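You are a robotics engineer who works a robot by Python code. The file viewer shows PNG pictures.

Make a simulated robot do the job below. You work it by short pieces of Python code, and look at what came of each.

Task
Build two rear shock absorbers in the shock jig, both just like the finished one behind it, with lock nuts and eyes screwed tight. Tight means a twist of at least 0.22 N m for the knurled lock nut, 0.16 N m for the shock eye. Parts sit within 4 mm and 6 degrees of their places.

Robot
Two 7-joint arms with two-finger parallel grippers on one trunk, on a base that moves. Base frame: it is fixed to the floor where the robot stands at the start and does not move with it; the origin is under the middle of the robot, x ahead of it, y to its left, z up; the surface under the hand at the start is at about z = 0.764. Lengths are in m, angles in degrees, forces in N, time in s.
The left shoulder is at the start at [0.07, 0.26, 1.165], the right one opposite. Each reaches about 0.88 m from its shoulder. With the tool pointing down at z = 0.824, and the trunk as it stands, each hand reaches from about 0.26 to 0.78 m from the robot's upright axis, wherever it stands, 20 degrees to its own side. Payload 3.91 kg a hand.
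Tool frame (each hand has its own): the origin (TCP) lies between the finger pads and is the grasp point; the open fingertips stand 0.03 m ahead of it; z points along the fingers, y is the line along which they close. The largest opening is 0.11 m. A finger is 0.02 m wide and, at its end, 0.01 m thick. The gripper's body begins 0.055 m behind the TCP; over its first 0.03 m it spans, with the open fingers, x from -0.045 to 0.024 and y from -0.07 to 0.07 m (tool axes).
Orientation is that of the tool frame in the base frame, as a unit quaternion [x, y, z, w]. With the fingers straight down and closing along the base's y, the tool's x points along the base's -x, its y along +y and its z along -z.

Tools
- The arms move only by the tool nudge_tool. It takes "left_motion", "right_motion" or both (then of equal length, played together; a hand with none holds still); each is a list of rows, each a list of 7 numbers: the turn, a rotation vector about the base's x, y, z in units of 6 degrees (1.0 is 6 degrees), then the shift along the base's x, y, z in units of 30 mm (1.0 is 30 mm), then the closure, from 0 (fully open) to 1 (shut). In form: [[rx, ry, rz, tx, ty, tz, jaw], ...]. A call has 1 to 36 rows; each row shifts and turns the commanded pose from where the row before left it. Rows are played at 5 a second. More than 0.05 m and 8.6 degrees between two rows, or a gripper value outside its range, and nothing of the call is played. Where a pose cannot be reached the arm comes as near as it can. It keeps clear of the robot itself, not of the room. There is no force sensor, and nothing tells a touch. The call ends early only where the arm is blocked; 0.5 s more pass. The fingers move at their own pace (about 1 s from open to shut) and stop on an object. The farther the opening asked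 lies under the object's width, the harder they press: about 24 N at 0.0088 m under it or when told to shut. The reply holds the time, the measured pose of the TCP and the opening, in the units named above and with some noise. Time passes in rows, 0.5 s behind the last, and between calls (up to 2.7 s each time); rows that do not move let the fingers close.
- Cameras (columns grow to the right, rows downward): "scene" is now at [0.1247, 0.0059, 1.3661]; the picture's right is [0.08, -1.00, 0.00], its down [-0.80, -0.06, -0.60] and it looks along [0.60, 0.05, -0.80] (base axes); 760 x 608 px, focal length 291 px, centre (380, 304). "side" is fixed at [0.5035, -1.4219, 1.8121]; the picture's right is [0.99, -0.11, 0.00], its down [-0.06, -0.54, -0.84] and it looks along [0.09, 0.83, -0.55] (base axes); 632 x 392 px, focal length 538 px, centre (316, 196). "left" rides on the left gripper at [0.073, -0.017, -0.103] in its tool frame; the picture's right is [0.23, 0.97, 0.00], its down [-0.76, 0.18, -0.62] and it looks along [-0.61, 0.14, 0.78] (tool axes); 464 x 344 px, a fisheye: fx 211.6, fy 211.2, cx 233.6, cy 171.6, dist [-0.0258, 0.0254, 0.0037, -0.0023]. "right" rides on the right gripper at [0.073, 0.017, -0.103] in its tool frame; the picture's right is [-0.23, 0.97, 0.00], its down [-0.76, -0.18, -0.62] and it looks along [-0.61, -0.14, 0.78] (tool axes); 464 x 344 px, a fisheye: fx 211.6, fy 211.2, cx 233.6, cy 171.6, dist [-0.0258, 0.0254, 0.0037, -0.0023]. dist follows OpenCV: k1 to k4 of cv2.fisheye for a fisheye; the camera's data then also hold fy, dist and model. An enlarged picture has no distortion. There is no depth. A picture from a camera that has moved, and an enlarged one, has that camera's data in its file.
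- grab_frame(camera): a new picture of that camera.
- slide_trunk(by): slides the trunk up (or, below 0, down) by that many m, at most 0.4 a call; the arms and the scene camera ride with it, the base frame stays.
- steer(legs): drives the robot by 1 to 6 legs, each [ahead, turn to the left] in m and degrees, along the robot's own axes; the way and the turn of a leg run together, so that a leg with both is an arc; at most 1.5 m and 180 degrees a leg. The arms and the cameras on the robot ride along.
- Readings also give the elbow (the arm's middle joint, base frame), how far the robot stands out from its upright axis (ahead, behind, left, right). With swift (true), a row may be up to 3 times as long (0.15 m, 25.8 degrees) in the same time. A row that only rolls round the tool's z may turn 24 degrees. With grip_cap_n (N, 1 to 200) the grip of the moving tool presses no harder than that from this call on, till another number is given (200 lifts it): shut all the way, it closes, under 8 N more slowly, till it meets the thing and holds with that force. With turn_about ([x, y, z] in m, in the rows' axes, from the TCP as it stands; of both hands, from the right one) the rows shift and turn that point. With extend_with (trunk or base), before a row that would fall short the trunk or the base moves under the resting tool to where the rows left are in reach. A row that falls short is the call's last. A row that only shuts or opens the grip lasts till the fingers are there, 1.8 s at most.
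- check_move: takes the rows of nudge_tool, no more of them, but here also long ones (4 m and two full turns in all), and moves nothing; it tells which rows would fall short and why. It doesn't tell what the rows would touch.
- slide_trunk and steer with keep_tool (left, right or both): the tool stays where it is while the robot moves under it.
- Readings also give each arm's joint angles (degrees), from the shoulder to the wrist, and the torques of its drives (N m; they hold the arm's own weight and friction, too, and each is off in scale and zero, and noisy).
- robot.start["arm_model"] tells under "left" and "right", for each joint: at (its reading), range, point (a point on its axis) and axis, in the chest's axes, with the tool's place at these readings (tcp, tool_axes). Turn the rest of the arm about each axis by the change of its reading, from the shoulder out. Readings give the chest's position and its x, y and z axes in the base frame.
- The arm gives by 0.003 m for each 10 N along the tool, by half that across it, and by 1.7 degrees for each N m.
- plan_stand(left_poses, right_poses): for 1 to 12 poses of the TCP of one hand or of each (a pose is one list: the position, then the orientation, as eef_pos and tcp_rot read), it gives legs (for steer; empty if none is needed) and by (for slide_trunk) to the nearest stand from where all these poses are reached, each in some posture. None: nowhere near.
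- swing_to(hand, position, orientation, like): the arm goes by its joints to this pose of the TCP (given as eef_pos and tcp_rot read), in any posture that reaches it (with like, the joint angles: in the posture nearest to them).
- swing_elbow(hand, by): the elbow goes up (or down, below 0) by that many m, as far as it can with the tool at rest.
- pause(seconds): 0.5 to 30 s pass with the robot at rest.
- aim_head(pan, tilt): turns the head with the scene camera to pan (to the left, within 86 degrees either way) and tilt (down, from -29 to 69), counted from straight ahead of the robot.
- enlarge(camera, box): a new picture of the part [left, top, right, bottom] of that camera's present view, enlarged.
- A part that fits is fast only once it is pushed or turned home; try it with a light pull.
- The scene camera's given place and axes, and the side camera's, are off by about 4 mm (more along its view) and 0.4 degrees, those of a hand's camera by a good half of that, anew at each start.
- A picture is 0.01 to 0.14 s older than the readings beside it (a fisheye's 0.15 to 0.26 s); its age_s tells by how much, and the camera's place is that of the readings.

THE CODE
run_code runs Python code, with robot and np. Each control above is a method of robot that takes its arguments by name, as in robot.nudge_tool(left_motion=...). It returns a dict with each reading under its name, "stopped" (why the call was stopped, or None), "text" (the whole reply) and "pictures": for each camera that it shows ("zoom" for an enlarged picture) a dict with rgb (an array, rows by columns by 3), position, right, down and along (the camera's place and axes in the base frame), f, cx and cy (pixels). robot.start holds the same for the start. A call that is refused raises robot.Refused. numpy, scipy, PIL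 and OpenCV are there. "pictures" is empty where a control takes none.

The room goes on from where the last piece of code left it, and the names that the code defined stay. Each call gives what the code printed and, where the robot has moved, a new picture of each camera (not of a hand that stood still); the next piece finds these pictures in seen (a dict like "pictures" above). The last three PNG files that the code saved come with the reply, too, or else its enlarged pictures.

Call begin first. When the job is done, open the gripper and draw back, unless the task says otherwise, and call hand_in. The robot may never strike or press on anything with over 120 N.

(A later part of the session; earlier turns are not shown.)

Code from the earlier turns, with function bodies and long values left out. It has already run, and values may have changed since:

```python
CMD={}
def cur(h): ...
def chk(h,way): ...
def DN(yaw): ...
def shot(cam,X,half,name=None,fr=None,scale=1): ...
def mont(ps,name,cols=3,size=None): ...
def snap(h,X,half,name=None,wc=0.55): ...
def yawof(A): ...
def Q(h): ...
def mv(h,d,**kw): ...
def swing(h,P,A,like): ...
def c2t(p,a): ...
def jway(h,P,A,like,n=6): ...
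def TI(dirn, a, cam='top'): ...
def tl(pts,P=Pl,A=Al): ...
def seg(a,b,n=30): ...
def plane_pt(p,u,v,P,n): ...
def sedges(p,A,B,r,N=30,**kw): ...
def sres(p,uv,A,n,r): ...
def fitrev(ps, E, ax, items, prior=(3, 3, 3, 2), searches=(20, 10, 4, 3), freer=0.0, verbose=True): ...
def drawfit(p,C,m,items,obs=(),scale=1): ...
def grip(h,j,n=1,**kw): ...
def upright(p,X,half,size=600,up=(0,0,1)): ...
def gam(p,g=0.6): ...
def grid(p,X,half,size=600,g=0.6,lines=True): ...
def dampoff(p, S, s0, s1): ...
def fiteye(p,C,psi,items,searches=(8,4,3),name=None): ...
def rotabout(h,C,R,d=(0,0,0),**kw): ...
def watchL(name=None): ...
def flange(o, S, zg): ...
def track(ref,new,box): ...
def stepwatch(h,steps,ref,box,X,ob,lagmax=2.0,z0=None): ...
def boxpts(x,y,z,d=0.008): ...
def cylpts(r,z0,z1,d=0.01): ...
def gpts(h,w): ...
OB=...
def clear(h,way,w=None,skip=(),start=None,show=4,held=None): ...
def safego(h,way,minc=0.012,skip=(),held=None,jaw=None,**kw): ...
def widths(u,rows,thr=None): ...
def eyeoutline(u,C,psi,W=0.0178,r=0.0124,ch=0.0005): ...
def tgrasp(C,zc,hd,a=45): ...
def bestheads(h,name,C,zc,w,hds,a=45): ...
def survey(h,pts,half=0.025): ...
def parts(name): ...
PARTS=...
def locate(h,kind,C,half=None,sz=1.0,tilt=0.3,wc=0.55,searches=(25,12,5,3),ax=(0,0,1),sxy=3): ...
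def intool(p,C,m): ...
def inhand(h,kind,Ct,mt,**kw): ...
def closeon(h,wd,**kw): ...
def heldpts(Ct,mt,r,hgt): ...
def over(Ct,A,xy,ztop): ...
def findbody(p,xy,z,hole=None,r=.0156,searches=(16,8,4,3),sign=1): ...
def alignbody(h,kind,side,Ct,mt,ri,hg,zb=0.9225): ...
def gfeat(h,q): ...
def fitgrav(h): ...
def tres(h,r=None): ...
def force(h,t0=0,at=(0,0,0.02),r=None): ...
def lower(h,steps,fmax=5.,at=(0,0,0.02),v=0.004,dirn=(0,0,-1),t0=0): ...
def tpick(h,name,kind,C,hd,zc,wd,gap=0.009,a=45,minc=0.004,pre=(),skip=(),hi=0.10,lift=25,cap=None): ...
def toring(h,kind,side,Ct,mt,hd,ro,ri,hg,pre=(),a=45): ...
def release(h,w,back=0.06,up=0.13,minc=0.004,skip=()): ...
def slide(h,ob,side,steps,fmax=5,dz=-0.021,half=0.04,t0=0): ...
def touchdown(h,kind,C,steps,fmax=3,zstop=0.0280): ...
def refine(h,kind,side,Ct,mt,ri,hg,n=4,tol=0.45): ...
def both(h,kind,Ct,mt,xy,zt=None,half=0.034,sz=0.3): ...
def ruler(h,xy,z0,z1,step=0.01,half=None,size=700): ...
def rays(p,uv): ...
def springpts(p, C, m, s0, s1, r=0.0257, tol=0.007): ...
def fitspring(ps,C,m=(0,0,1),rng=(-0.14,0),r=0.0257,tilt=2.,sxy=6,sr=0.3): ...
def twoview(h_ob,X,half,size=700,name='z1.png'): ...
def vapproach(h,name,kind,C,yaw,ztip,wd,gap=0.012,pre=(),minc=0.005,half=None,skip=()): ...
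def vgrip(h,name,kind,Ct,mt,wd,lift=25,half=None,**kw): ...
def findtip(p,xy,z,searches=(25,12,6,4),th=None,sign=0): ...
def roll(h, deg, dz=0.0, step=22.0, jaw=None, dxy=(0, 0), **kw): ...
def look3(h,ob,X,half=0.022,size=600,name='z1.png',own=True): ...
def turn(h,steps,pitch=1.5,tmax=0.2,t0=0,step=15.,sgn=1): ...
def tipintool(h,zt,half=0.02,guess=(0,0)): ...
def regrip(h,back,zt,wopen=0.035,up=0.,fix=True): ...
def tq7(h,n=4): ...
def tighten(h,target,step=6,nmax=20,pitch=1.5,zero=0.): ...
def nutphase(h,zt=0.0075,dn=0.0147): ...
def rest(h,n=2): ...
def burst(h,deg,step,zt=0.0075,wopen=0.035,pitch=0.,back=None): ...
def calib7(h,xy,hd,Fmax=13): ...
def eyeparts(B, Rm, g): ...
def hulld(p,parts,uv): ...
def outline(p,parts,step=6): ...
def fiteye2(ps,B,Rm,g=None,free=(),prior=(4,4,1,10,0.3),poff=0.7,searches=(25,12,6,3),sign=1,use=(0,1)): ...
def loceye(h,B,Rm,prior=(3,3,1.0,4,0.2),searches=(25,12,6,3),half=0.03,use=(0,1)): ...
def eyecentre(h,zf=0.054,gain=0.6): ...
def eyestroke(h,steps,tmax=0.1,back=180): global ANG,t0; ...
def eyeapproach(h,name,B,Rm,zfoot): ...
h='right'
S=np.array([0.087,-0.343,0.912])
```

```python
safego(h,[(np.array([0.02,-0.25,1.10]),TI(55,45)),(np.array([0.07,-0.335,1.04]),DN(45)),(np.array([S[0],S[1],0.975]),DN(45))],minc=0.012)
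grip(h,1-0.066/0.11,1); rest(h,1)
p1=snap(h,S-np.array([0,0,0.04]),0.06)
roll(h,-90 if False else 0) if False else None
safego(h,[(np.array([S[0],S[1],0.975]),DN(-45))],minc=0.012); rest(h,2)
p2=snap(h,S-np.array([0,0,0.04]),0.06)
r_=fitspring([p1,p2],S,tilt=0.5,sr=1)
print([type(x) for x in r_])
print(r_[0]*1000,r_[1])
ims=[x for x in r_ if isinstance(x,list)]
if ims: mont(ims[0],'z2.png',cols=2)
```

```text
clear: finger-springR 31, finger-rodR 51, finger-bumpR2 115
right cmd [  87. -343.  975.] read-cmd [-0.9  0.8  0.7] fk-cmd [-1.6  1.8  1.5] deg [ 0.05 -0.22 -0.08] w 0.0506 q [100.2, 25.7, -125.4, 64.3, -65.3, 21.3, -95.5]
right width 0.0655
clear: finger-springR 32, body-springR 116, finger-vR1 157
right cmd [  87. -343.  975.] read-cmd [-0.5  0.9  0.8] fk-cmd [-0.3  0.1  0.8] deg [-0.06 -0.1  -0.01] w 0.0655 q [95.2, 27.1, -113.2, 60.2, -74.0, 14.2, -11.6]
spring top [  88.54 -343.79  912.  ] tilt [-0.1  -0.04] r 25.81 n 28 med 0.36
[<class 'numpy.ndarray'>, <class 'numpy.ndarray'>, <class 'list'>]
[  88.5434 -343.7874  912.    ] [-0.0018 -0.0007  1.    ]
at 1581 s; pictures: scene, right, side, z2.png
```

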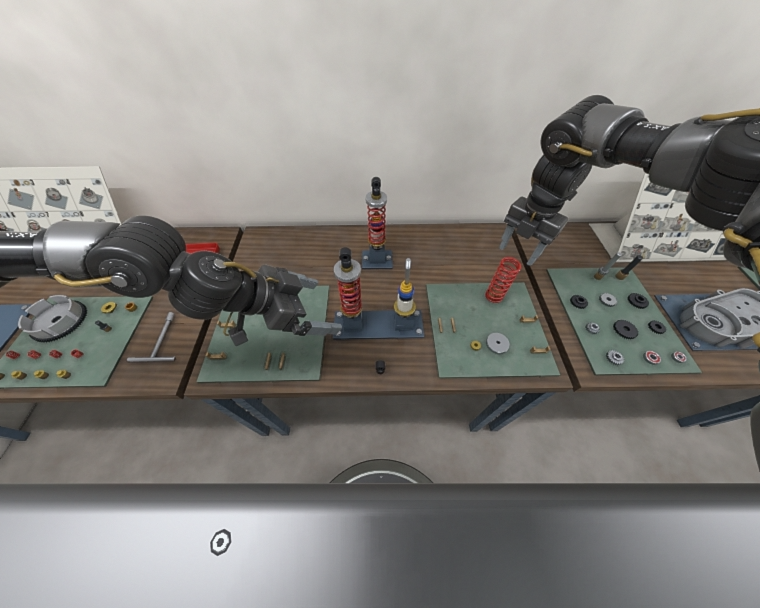

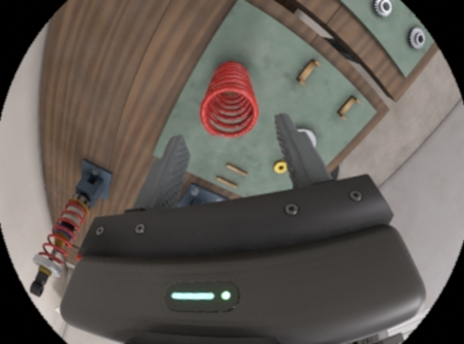

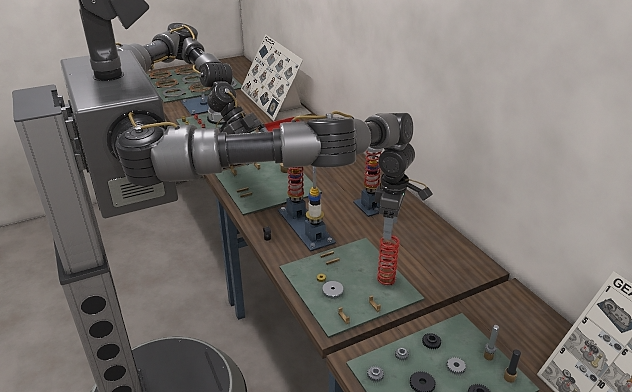

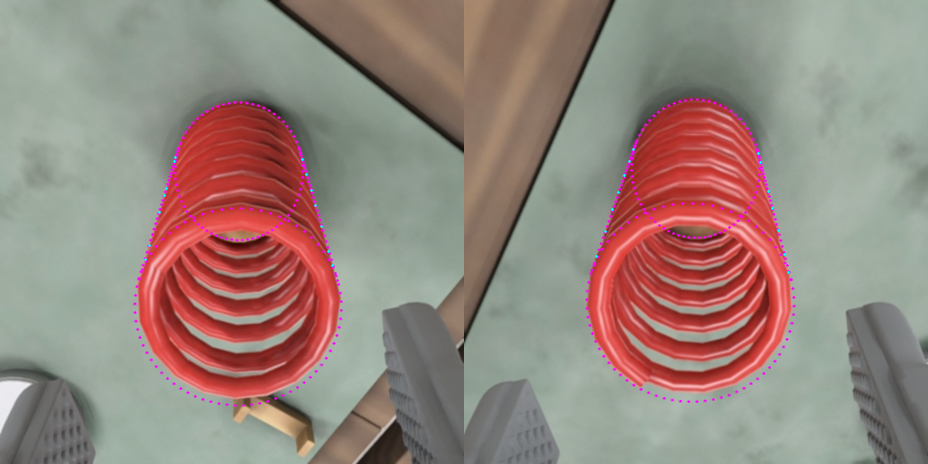

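```python
S=r_[0].copy(); OB['springR']=(S[0],S[1],0.0258,0.914)
A=DN(-45)
safego(h,[(np.array([S[0],S[1],0.945]),A),(np.array([S[0],S[1],0.897]),A)],minc=0.004,v=0.02)
rest(h,1)
p3=snap(h,S-np.array([0,0,0.02]),0.045)
r_=fitspring([p3],S,tilt=0.2,sr=0.1)
Pn,An=cur(h)[0],cur(h)[1]
print('in tool',An.T@(r_[0]-Pn)*1000)
mont(r_[2],'z2.png',cols=1)
```

```text
clear: finger-springR 7, body-springR 38, finger-vR1 86
right cmd [  88.5 -343.8  897. ] read-cmd [-1.1 -0.4  2. ] fk-cmd [-1.3 -0.7  1.7] deg [-0.06 -0.1   0.1 ] w 0.0655 q [87.2, 24.4, -116.3, 53.4, -65.9, 13.9, -13.4]
spring top [  88.66 -343.33  912.  ] tilt [0.05 0.12] r 25.7 n 14 med 0.28
in tool [  0.1725  -1.6563 -12.799 ]
at 1583 s; pictures: scene, right, side, z2.png
```

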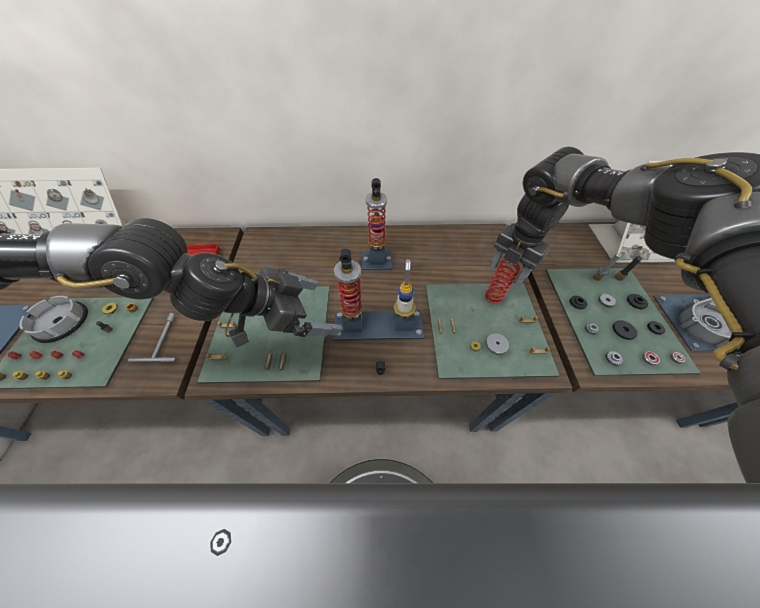

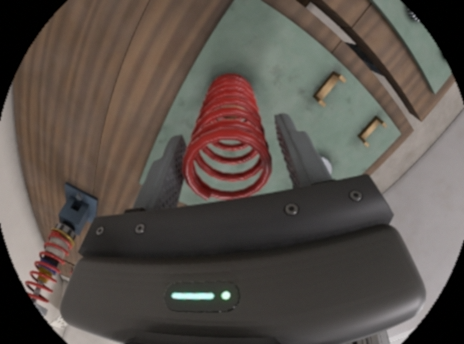

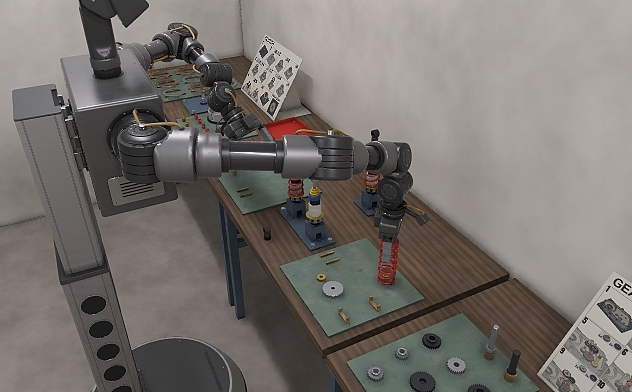

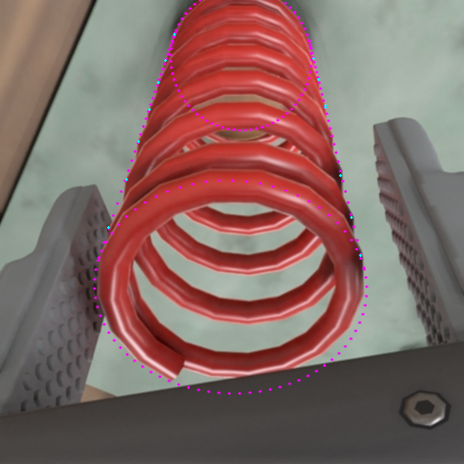

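```python
mv(h,A[:,1]*-1.2+np.array([0,0,-1.0]))
closeon(h,0.0515)
t0=tres(h)
mv(h,(0,0,10),v=0.01); print(force(h,t0))
mv(h,(0,0,60),v=0.02); rest(h,1)
Sg=CMD[h][0]+np.array([0,0,0.015])
p3=snap(h,Sg-np.array([0,0,0.04]),0.05)
r_=fitspring([p3],Sg,tilt=1.0,sr=0.1,sxy=1)
Pn,An=cur(h)[0],cur(h)[1]
print('in tool',An.T@(r_[0]-Pn)*1000)
q1=shot('scene',Sg-np.array([0,0,0.08]),0.12); q2=shot('side',Sg-np.array([0,0,0.08]),0.12)
mont(r_[2]+[q1,q2],'z2.png',cols=3,size=600)
```

```text
right cmd [  89.3 -343.   896.1] read-cmd [-1.7 -1.   2.8] fk-cmd [-1.4 -0.1  1.8] deg [-0.06 -0.09 -0.02] w 0.0655 q [87.1, 24.2, -116.3, 53.2, -65.8, 13.9, -13.3]
right width 0.0565
right width 0.0501
right cmd [  89.3 -343.   906.1] read-cmd [-1.3  0.   1. ] fk-cmd [-0.9  0.3  0.3] deg [-0.09  0.07 -0.02] w 0.0501 q [88.0, 24.4, -116.0, 54.0, -66.8, 13.8, -13.0]
[ 0.3832  0.3615 -4.6015]
right cmd [  89.3 -343.   966.1] read-cmd [-1.2  2.2  0.6] fk-cmd [-0.3  0.7  1.2] deg [-0.06 -0.09 -0.02] w 0.0501 q [94.1, 26.3, -114.1, 58.7, -72.5, 14.5, -11.9]
spring top [  88.96 -341.89  981.14] tilt [0.11 0.31] r 25.67 n 14 med 0.41
in tool [  1.3084  -0.0239 -14.7403]
at 1587 s; pictures: scene, right, side, z2.png
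```

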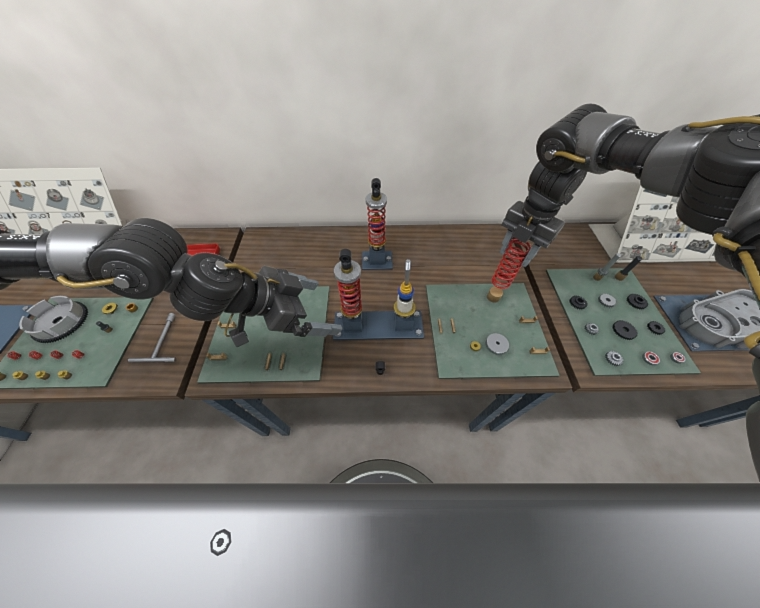

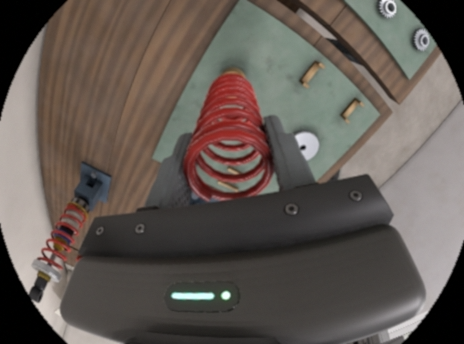

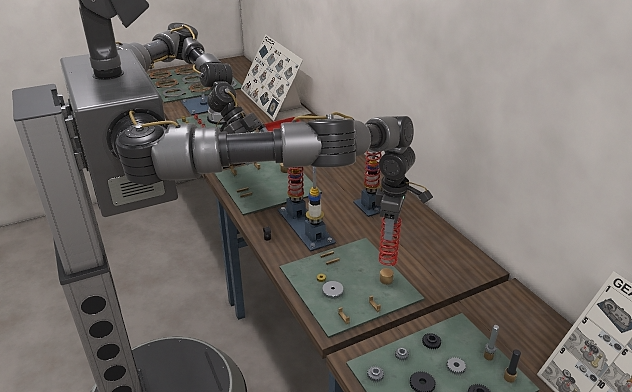

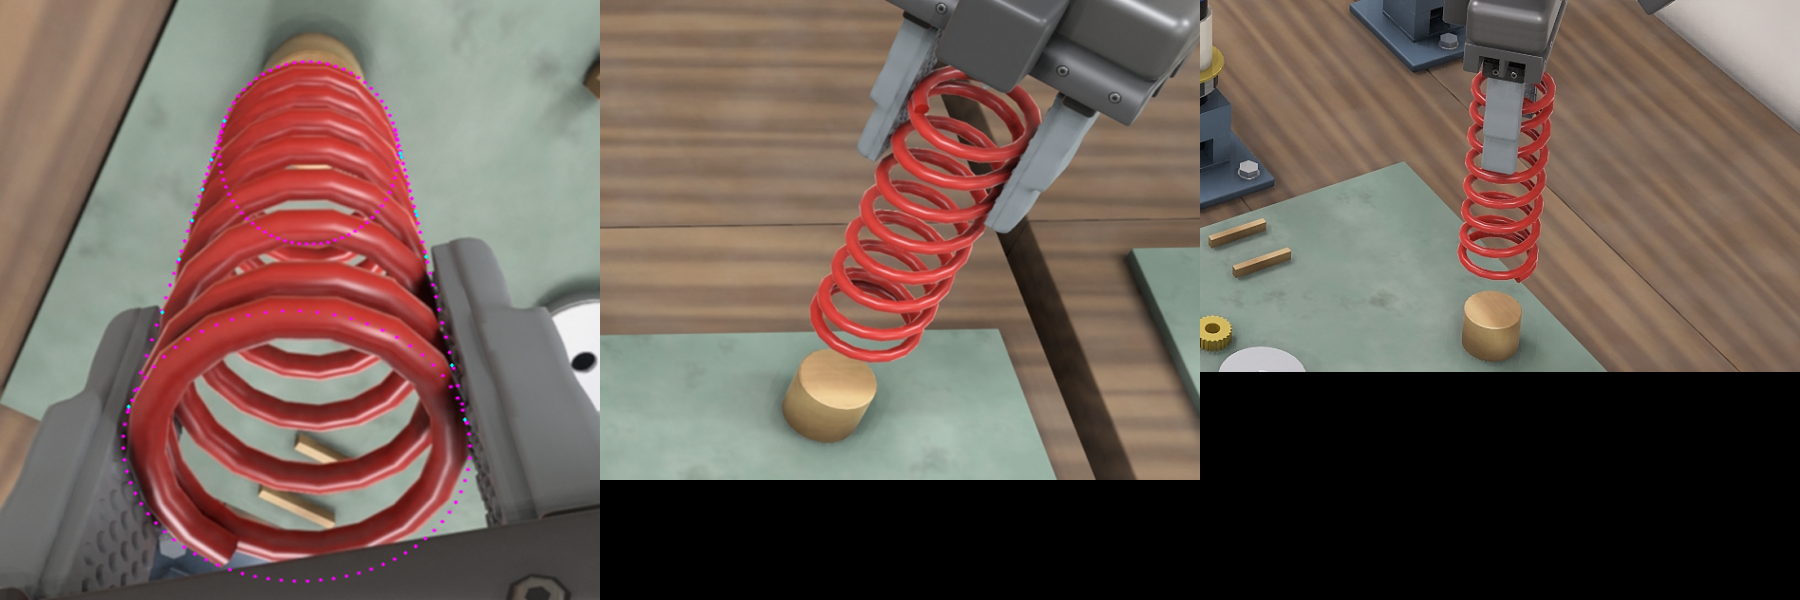

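```python
OB.pop('springR'); OB['pegR']=(0.0885,-0.3437,0.02,0.80)
H=cylpts(0.026,-0.015,0.13)
ax=np.array([0.0012,-0.0655])
way=[(np.array([0.089,-0.343,1.10]),A),(np.array([0.05,-0.22,1.175]),A),(np.array([ax[0],ax[1],1.175]),A)]
safego(h,way,minc=0.012,held=H)
mv(h,(0,0,-45),v=0.015); rest(h,1)
im2=twoview('left',np.array([ax[0],ax[1],1.0]),0.05)
```

```text
clear: held-rodR 24, held-pegR 41, held-table 73
right cmd [   1.2  -65.5 1175. ] read-cmd [-0.4  0.9 -0.2] fk-cmd [-0.7  0.6 -0.2] deg [-0.06 -0.1  -0.01] w 0.0501 q [123.8, 2.7, -115.9, 82.7, -70.7, 36.5, 32.5]
right cmd [   1.2  -65.4 1130. ] read-cmd [-1.3  2.1  0.6] fk-cmd [-0.7  1.4  0.1] deg [-0.06 -0.09 -0.01] w 0.0501 q [119.1, 3.3, -115.9, 85.1, -68.6, 30.9, 35.1]
right dir [-0.856 -0.518  0.   ] elev 6.7; right dir [-0.156 -0.988  0.   ] elev 47.4; px/mm 7.0
at 1593 s; pictures: scene, right, side, z1.png
```

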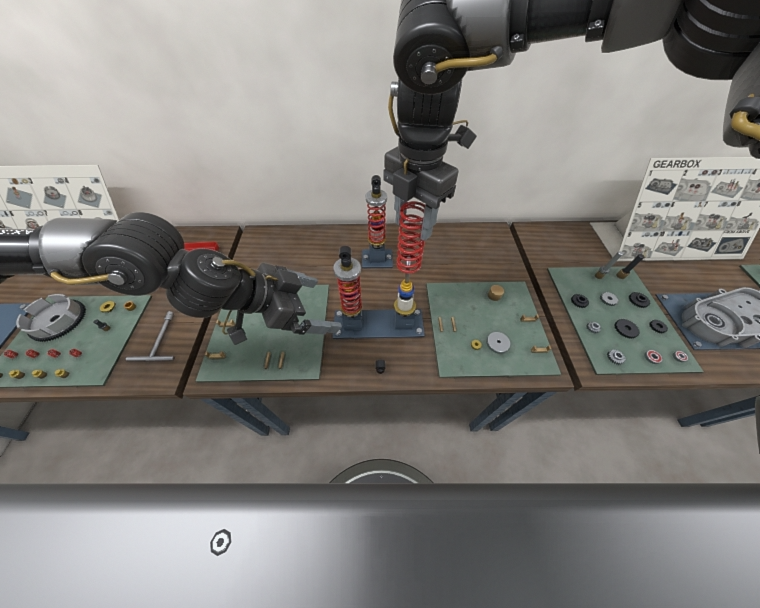

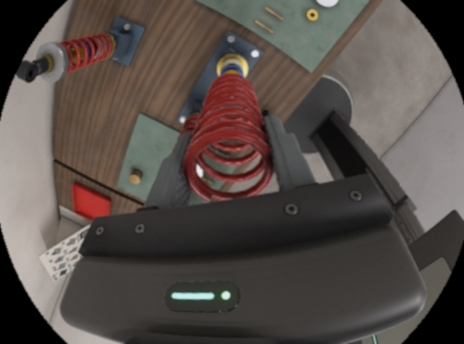

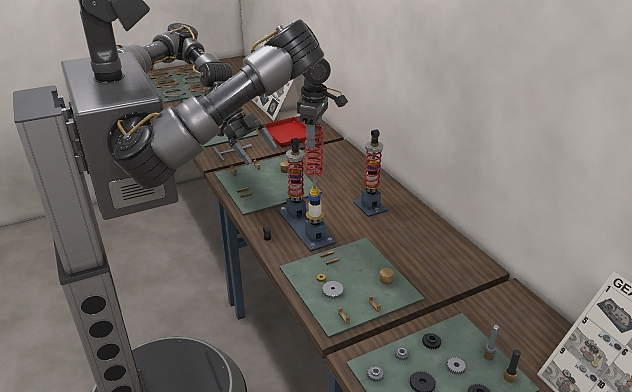

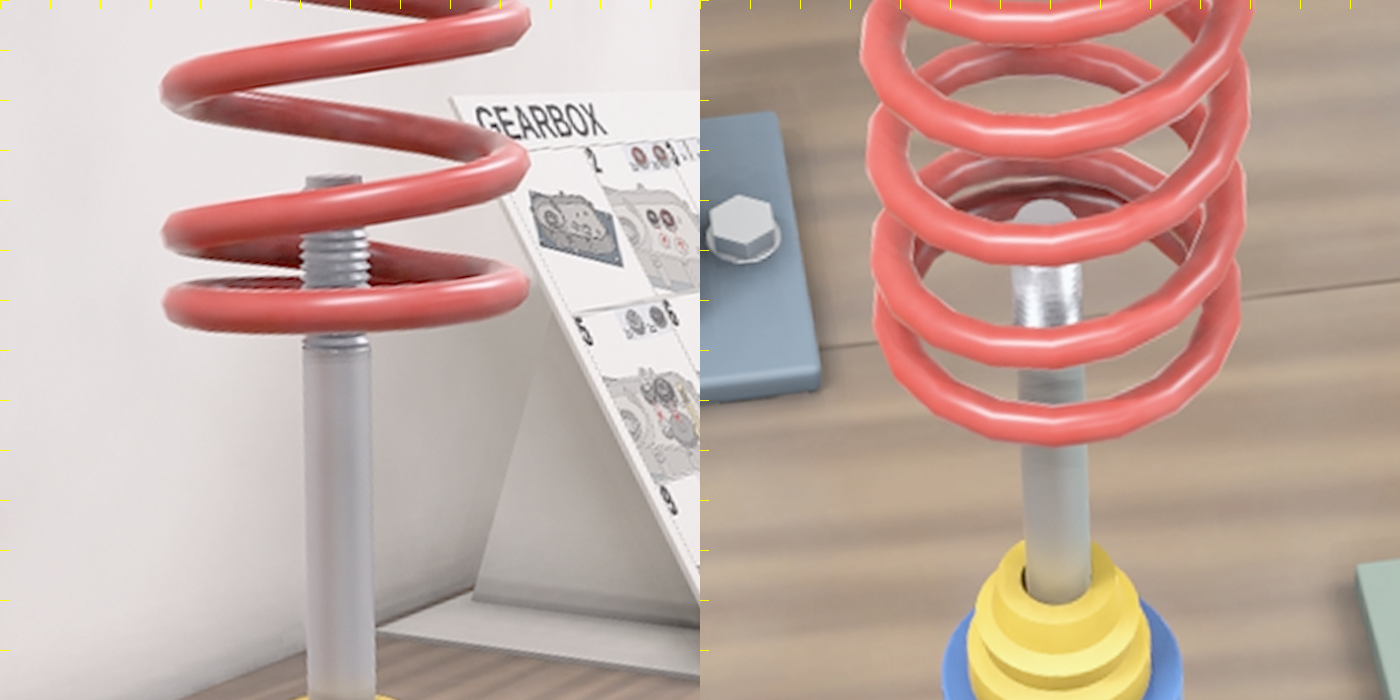

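```python
t0=tres(h)
lower(h,[30,20,17],fmax=5,t0=t0,v=0.008)
im2=twoview('left',np.array([ax[0],ax[1],0.925]),0.04)
```

```text
z 1100.0 F [0.1 0.3 0.9] dz_fk -0.1
z 1080.0 F [ 0.4 -0.3  0.6] dz_fk 0.3
z 1063.0 F [ 0.8 -0.4 -0.1] dz_fk -0.2
right dir [-0.856 -0.518  0.   ] elev 18.6; right dir [-0.156 -0.988  0.   ] elev 51.6; px/mm 8.75
at 1597 s; pictures: scene, right, side, z1.png
```

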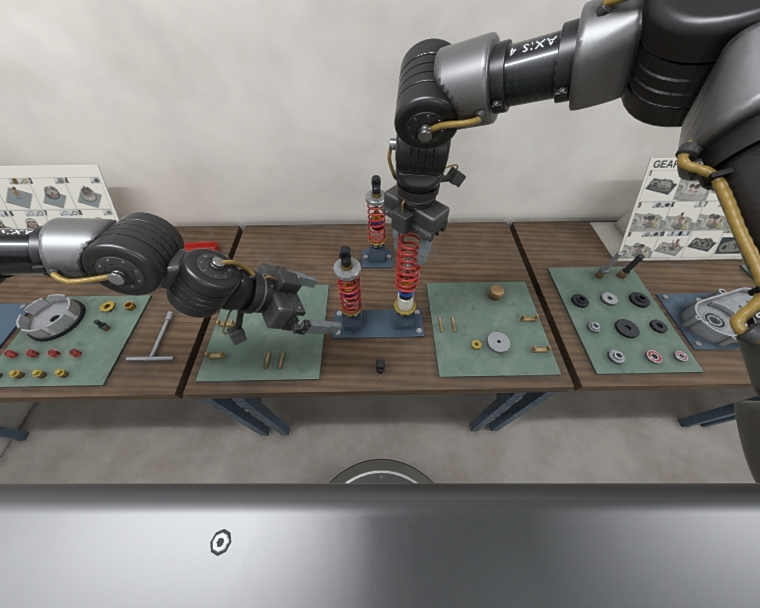

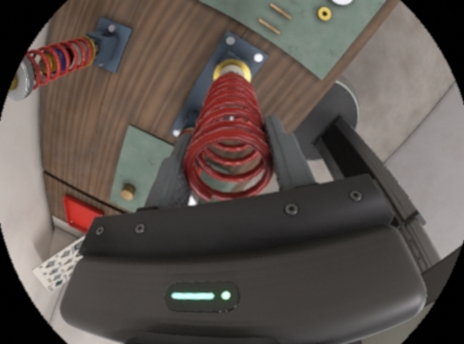

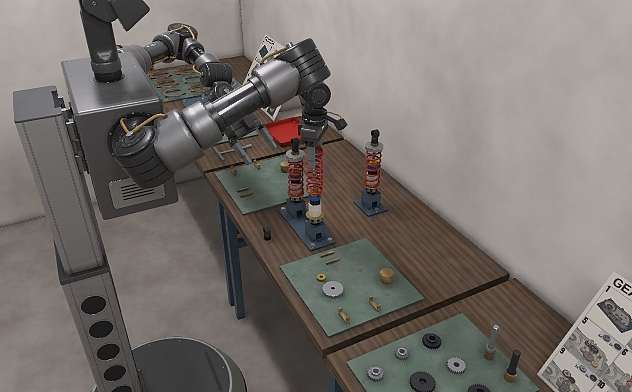

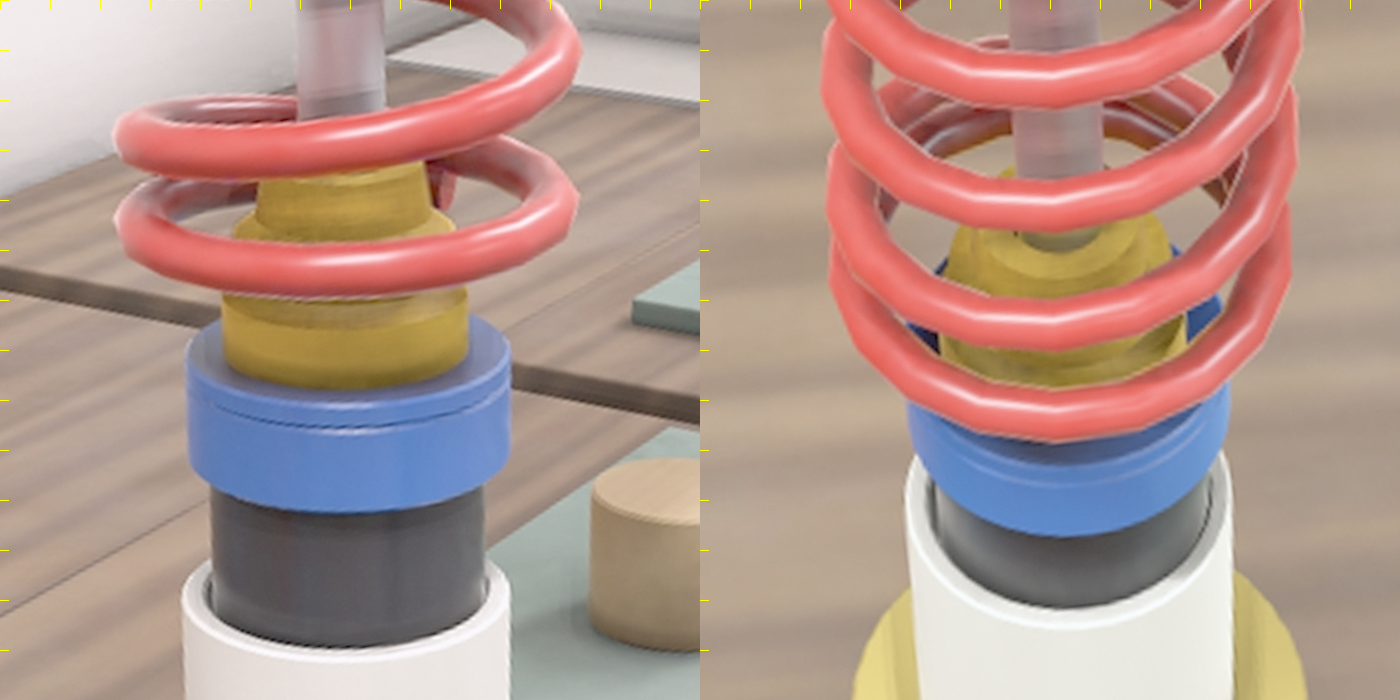

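```python
mv(h,(0,-0.4,0))
lower(h,[6,3,3,4,6,8,6,3,3,3,5,10],fmax=5,t0=t0,v=0.005)
im2=twoview('left',np.array([ax[0],ax[1],0.875]),0.04)
```

```text
right cmd [   1.2  -65.8 1063. ] read-cmd [ 0.1  0.8 -0.1] fk-cmd [-0.5  0.7 -0.6] deg [-0.06 -0.09 -0.01] w 0.0501 q [112.6, 3.3, -118.4, 86.7, -64.3, 24.0, 37.3]
z 1057.0 F [ 0.3 -0.6  0.3] dz_fk 0.8
z 1054.0 F [ 0.3 -0.4  1.2] dz_fk 1.2
z 1051.0 F [ 0.2 -0.4  0.5] dz_fk 1.3
z 1047.0 F [ 0.6 -0.3 -1. ] dz_fk 0.5
z 1041.0 F [0.5 0.1 0.4] dz_fk 0.0
z 1033.0 F [ 0.6 -0.2 -0.6] dz_fk -0.2
z 1027.0 F [ 0.2 -0.3 -0.2] dz_fk -0.4
z 1024.0 F [ 0.5 -0.4  1.3] dz_fk 0.7
z 1021.0 F [ 0.5 -0.5  1.3] dz_fk 0.2
z 1018.0 F [ 0.1 -0.6  0.9] dz_fk 0.1
z 1013.0 F [ 0.9  0.1 -1.5] dz_fk -0.2
z 1003.0 F [ 1.2 -0.4 -0.8] dz_fk -0.3
right dir [-0.856 -0.517  0.   ] elev 25.8; right dir [-0.156 -0.988  0.   ] elev 54.0; px/mm 8.75
at 1606 s; pictures: scene, right, side, z1.png
```

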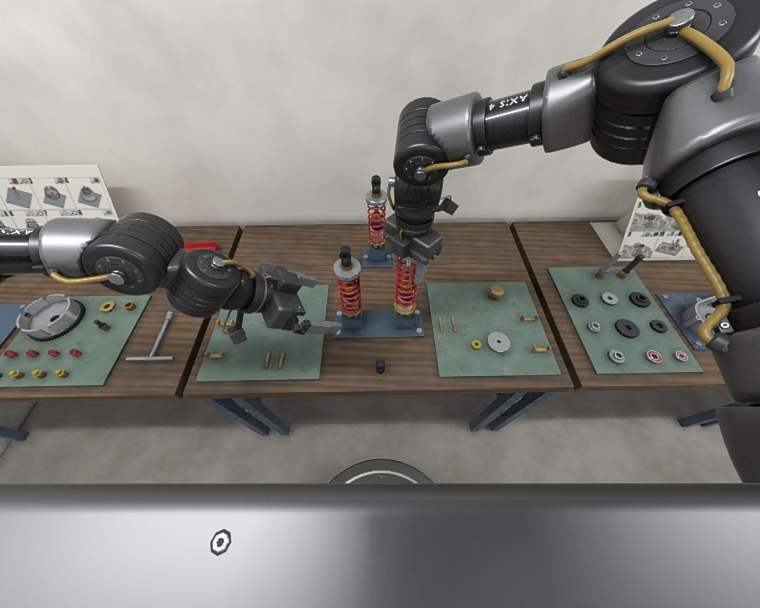

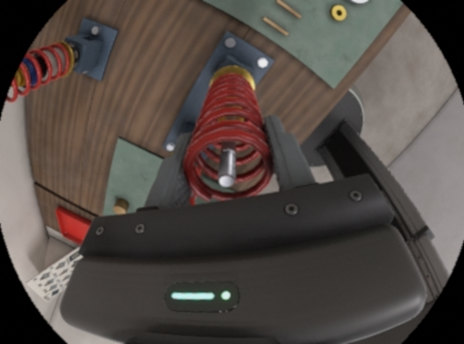

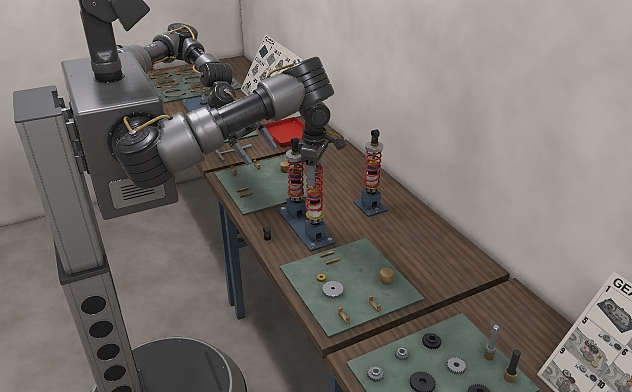

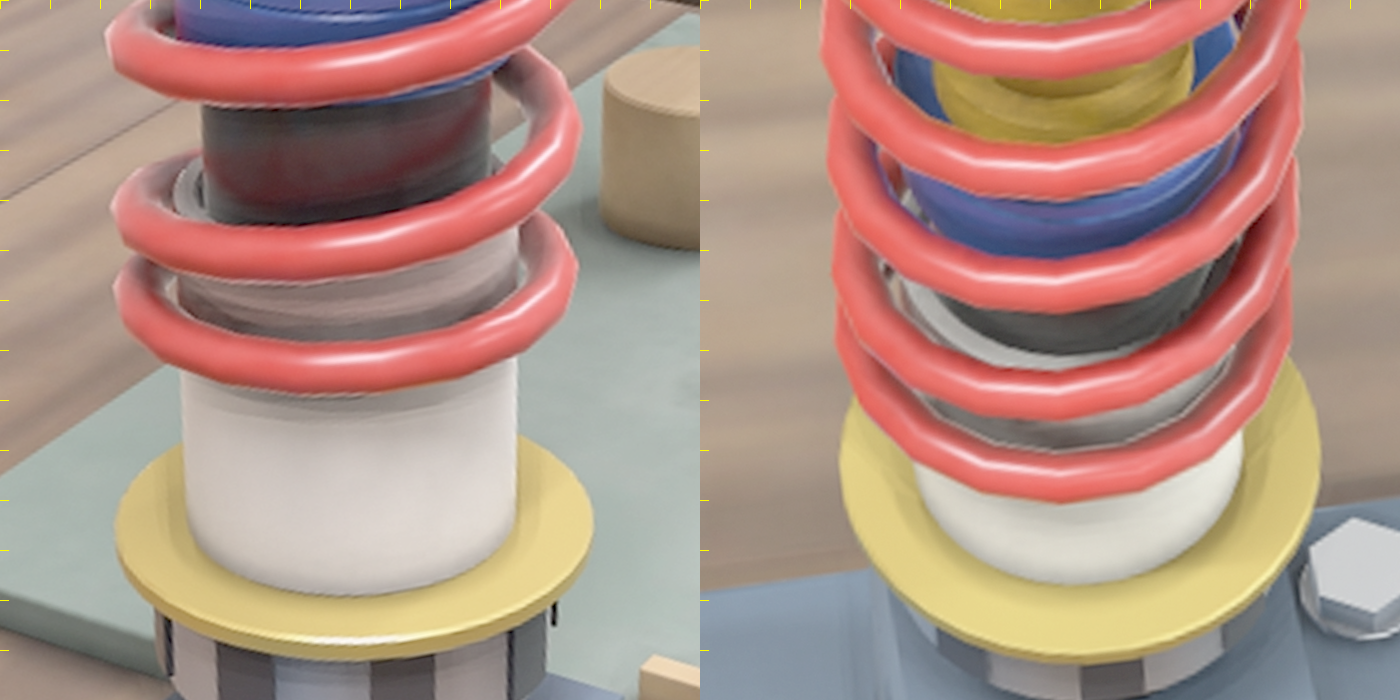

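```python
mv(h,(-0.1,-0.6,0)); rest(h,1); t0=tres(h)
lower(h,[10,6,2,1.5,1,1,1,1,1,1],fmax=3.5,t0=t0,v=0.005)
im2=twoview('left',np.array([ax[0],ax[1],0.865]),0.04)
```

```text
right cmd [   1.1  -66.4 1003. ] read-cmd [0.2 1.3 0. ] fk-cmd [-0.4  1.1  0.4] deg [-0.06 -0.09 -0.01] w 0.0501 q [106.2, 2.8, -120.2, 85.6, -61.8, 18.3, 37.2]
z 993.0 F [-0.6  0.2  0.2] dz_fk 0.7
z 987.0 F [-0.4  0.   0.2] dz_fk -0.2
z 985.0 F [ 0.1 -0.9  1. ] dz_fk -0.5
z 983.5 F [-0.2 -0.8  1.5] dz_fk -0.5
z 982.5 F [-0.9 -0.   1.7] dz_fk 0.9
z 981.5 F [-0.1  0.2  2.8] dz_fk 1.4
z 980.5 F [ 0.5 -0.4  3.3] dz_fk 2.4
z 979.5 F [-0.9 -0.6  6.2] dz_fk 3.4
right dir [-0.855 -0.518  0.   ] elev 27.1; right dir [-0.156 -0.988  0.   ] elev 54.4; px/mm 8.75
at 1612 s; pictures: scene, right, side, z1.png
```

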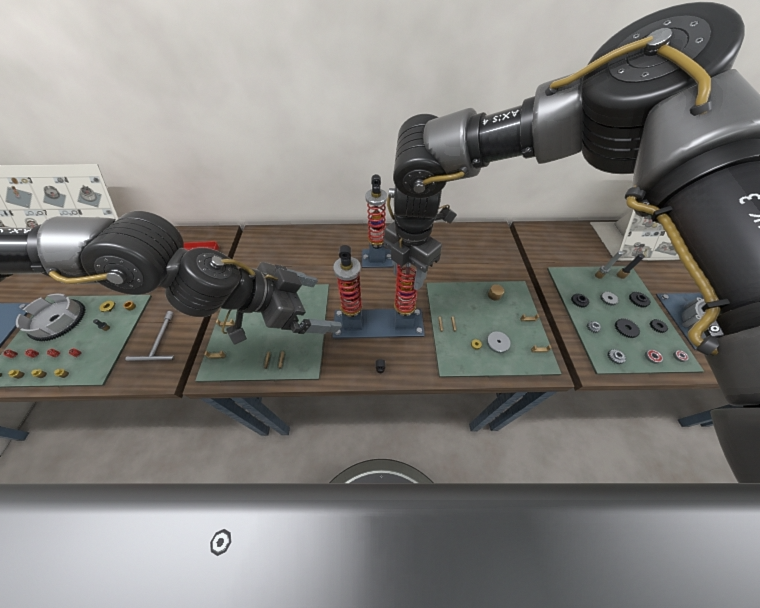

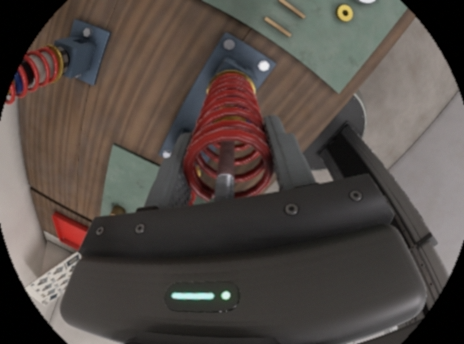

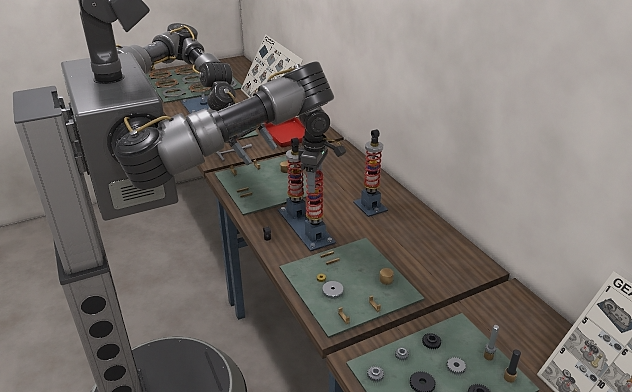

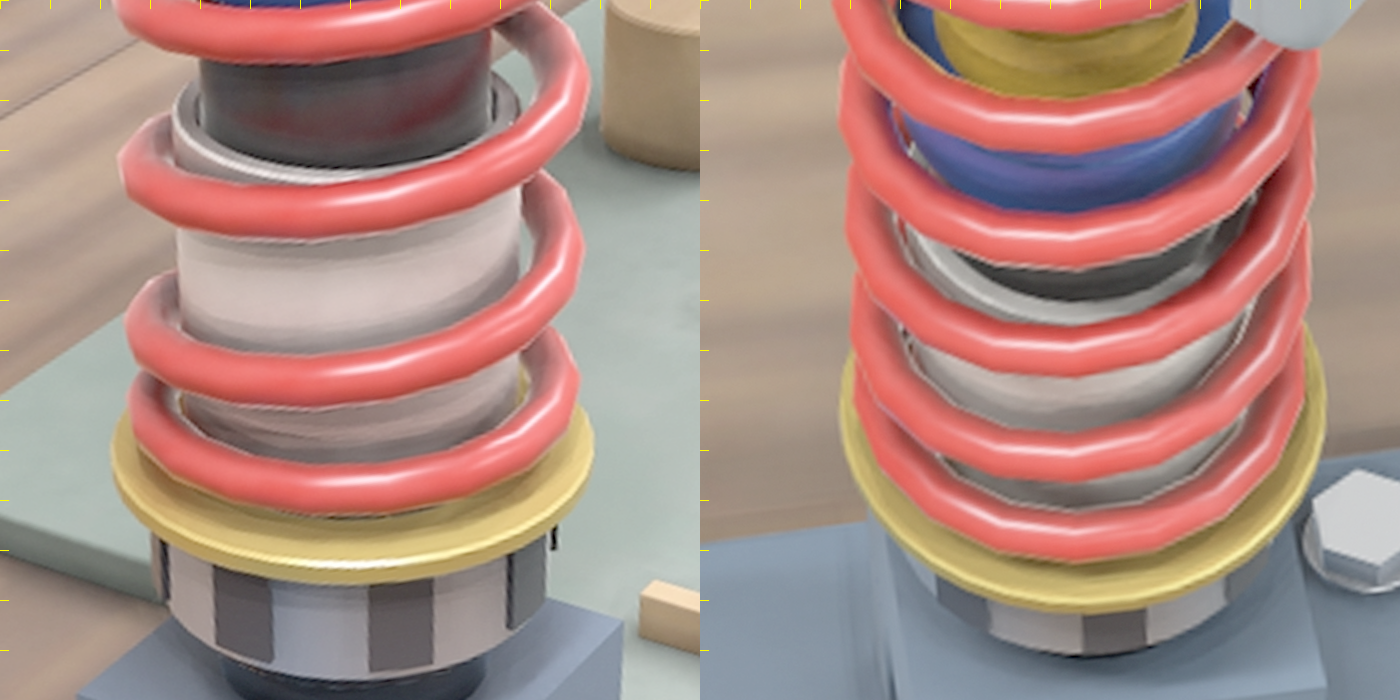

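```python
mv(h,(0,0,2.5))
grip(h,1-0.057/0.11,1); grip(h,1-0.072/0.11,1)
mv(h,(0,0,105),v=0.02); rest(h,1)
OB['sprR']=(0.0016,-0.067,0.026,0.997)
im2=twoview('left',np.array([ax[0],ax[1],0.995]),0.04)
print(PARTS['cap'],PARTS['nut'])
print(OB['capR'],OB['nutR'],OB['vR1'],OB['vR2'])
```

```text
right cmd [  1.1 -66.4 982. ] read-cmd [-1.2  1.7  1.2] fk-cmd [-0.1  2.4  0.9] deg [-0.09  0.07 -0.01] w 0.0501 q [104.6, 2.1, -122.1, 84.9, -59.8, 17.2, 37.4]
right width 0.0564
right width 0.0725
right cmd [   1.1  -66.4 1087. ] read-cmd [0.1 1.9 1.9] fk-cmd [-0.9  2.   1.6] deg [-0.09  0.07 -0.01] w 0.0725 q [115.6, 3.4, -118.0, 86.8, -65.1, 27.0, 37.1]
right dir [-0.855 -0.518  0.   ] elev 7.5; right dir [-0.156 -0.988  0.   ] elev 47.7; px/mm 8.75
[('circ', 0, 0.0286, 'far', (-0.7, 0, -0.7)), ('circ', 0, 0.0055, 'near', 1)] [('circ', 0, 0.0052, 'all', 1), ('circ', -0.009, 0.0052, 'far', 0)]
(-0.0699, -0.314, 0.029, 0.781) (-0.076, -0.254, 0.0125, 0.779) (0.0, -0.416, 0.024, 0.795) (-0.092, -0.416, 0.024, 0.795)
at 1617 s; pictures: scene, right, side, z1.png
```

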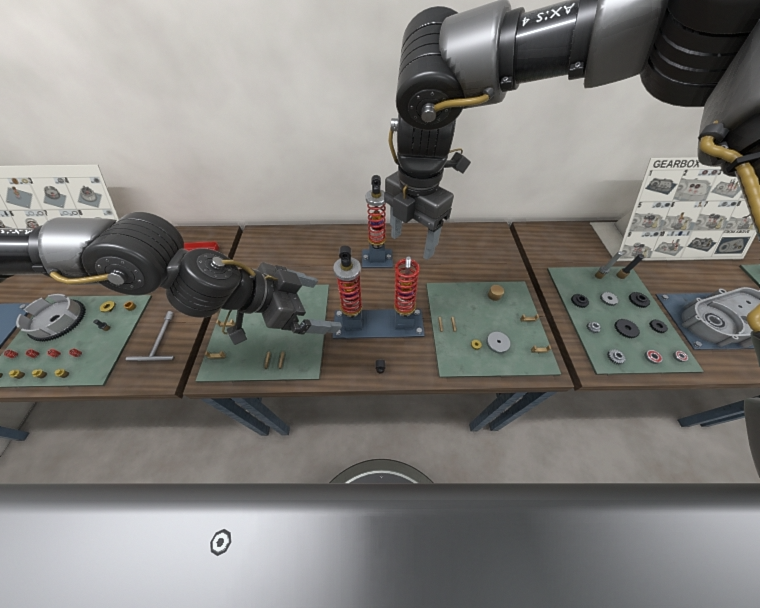

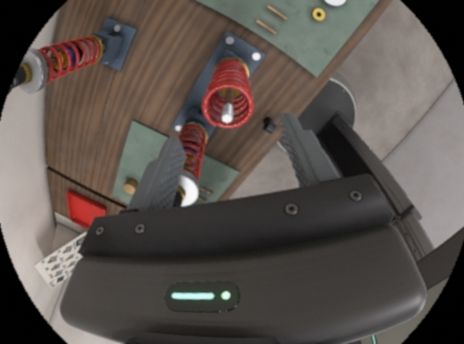

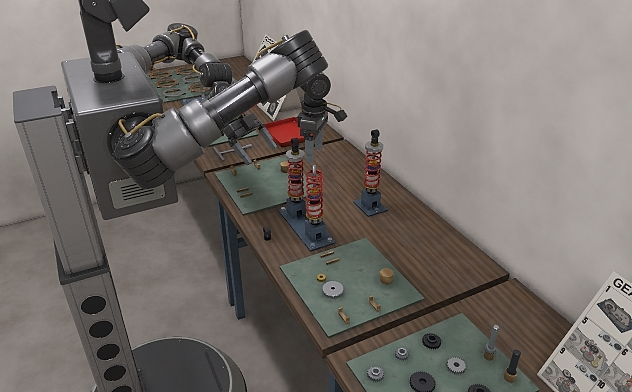

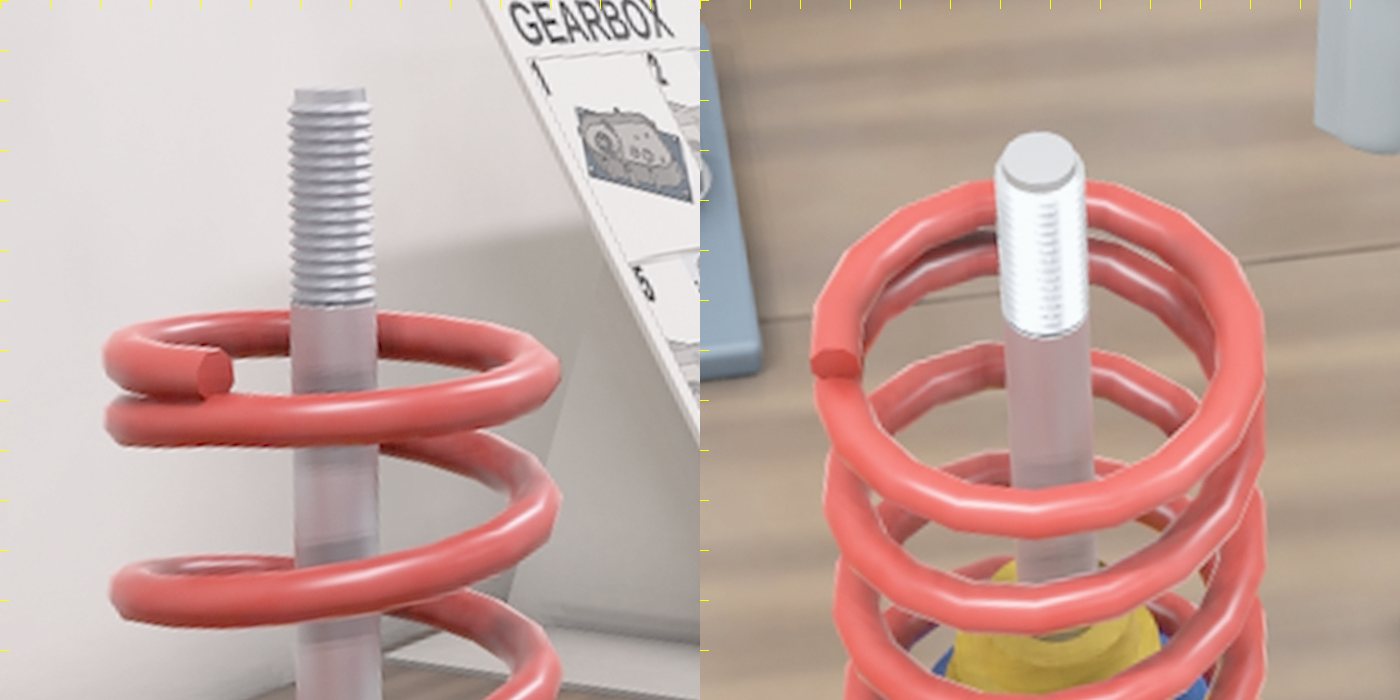

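```python
C=np.array([-0.0699,-0.314,0.780])
for yaw in (-90,-60,-45,45,90):
    way=[(np.array([-0.03,-0.2,1.087]),DN(-45)),(np.array([C[0],C[1],0.95]),DN(yaw)),(np.array([C[0],C[1],0.80]),DN(yaw))]
    print(yaw,chk(h,way)); clear(h,way,w=0.083,skip=('table',))
```

```text
-90 every row is in reach
clear: finger-capR 13, finger-rodR 32, finger-nutR 49, finger-sprR 60
-60 every row is in reach
clear: finger-capR 13, finger-rodR 32, finger-nutR 36, finger-vR2 45
-45 every row is in reach
clear: finger-capR 13, finger-nutR 24, finger-rodR 32, finger-vR2 32
45 every row is in reach
clear: finger-capR 13, finger-nutR 16, finger-rodR 32, finger-vR1 42
90 every row is in reach
clear: finger-capR 13, finger-rodR 32, finger-nutR 49, finger-sprR 60
at 1617 s; pictures: scene, side
```

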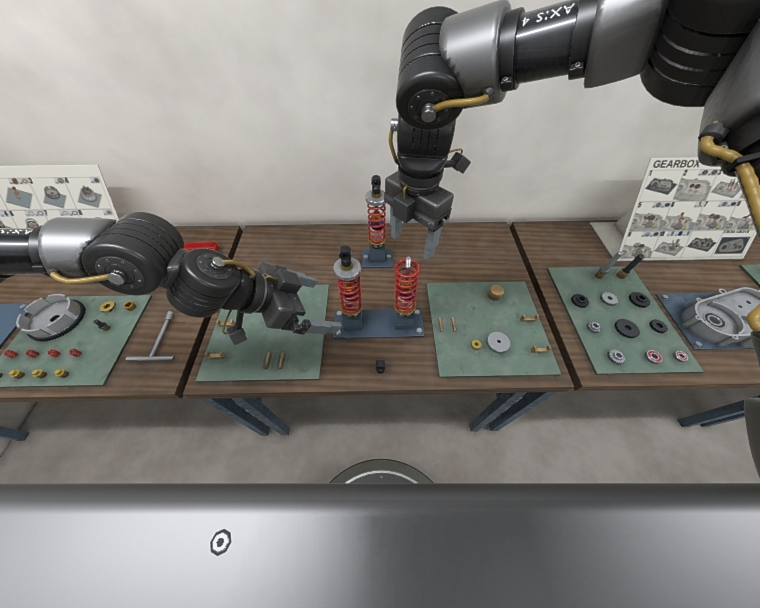

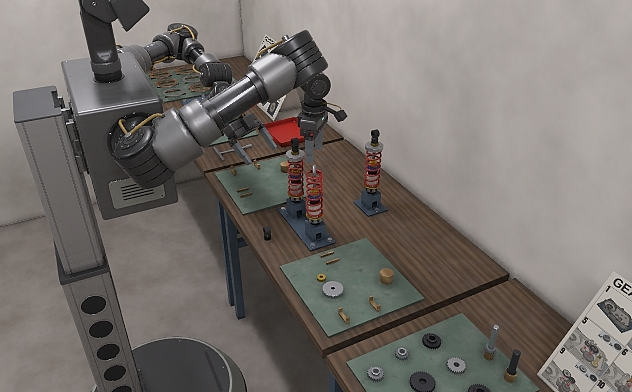

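```python
r_=vapproach(h,'capR','cap',C,-70,0.7698,0.0572,gap=0.013,pre=[(np.array([-0.03,-0.2,1.087]),DN(-45)),(np.array([C[0],C[1],0.97]),DN(-70))])
print([type(x) for x in r_])
Ct,mt=r_[0],r_[1]
print(Ct*1000,mt)
```

```text
clear: finger-rodR 31, finger-nutR 48, finger-vR2 56
right cmd [ -69.9 -314.   834.8] read-cmd [ 0.8 -0.5  2.1] fk-cmd [-0.4 -0.6  0.8] deg [0.08 0.24 0.07] w 0.0704 q [87.0, 37.7, -123.5, 98.3, -55.4, -6.9, 38.0]
fit [ -69.85 -314.    780.8 ] axis [ 0.0006 -0.0043  1.    ] dr [0. 0.] n 84 inl 0.93
clear: finger-nutR 40, finger-vR2 55, finger-barD1 70
right cmd [ -70.2 -313.8  799.8] read-cmd [-0.2  0.5  0.7] fk-cmd [-1.   0.1 -0. ] deg [0.   0.32 0.07] w 0.0704 q [82.4, 36.2, -123.7, 93.8, -52.4, -8.2, 35.5]
fit [ -69.87 -314.24  781.13] axis [ 0.0004 -0.0034  1.    ] dr [-0.  0.] n 84 inl 0.88
in tool [ 0.82 -0.22 19.01] F [-0.1  0.1  0.1]
[<class 'numpy.ndarray'>, <class 'numpy.ndarray'>, <class 'list'>]
[ 0.8222 -0.2218 19.0112] [ 0.0018  0.0056 -1.    ]
at 1623 s; pictures: scene, right, side, 3123_zoom.png, 3127_zoom.png
```

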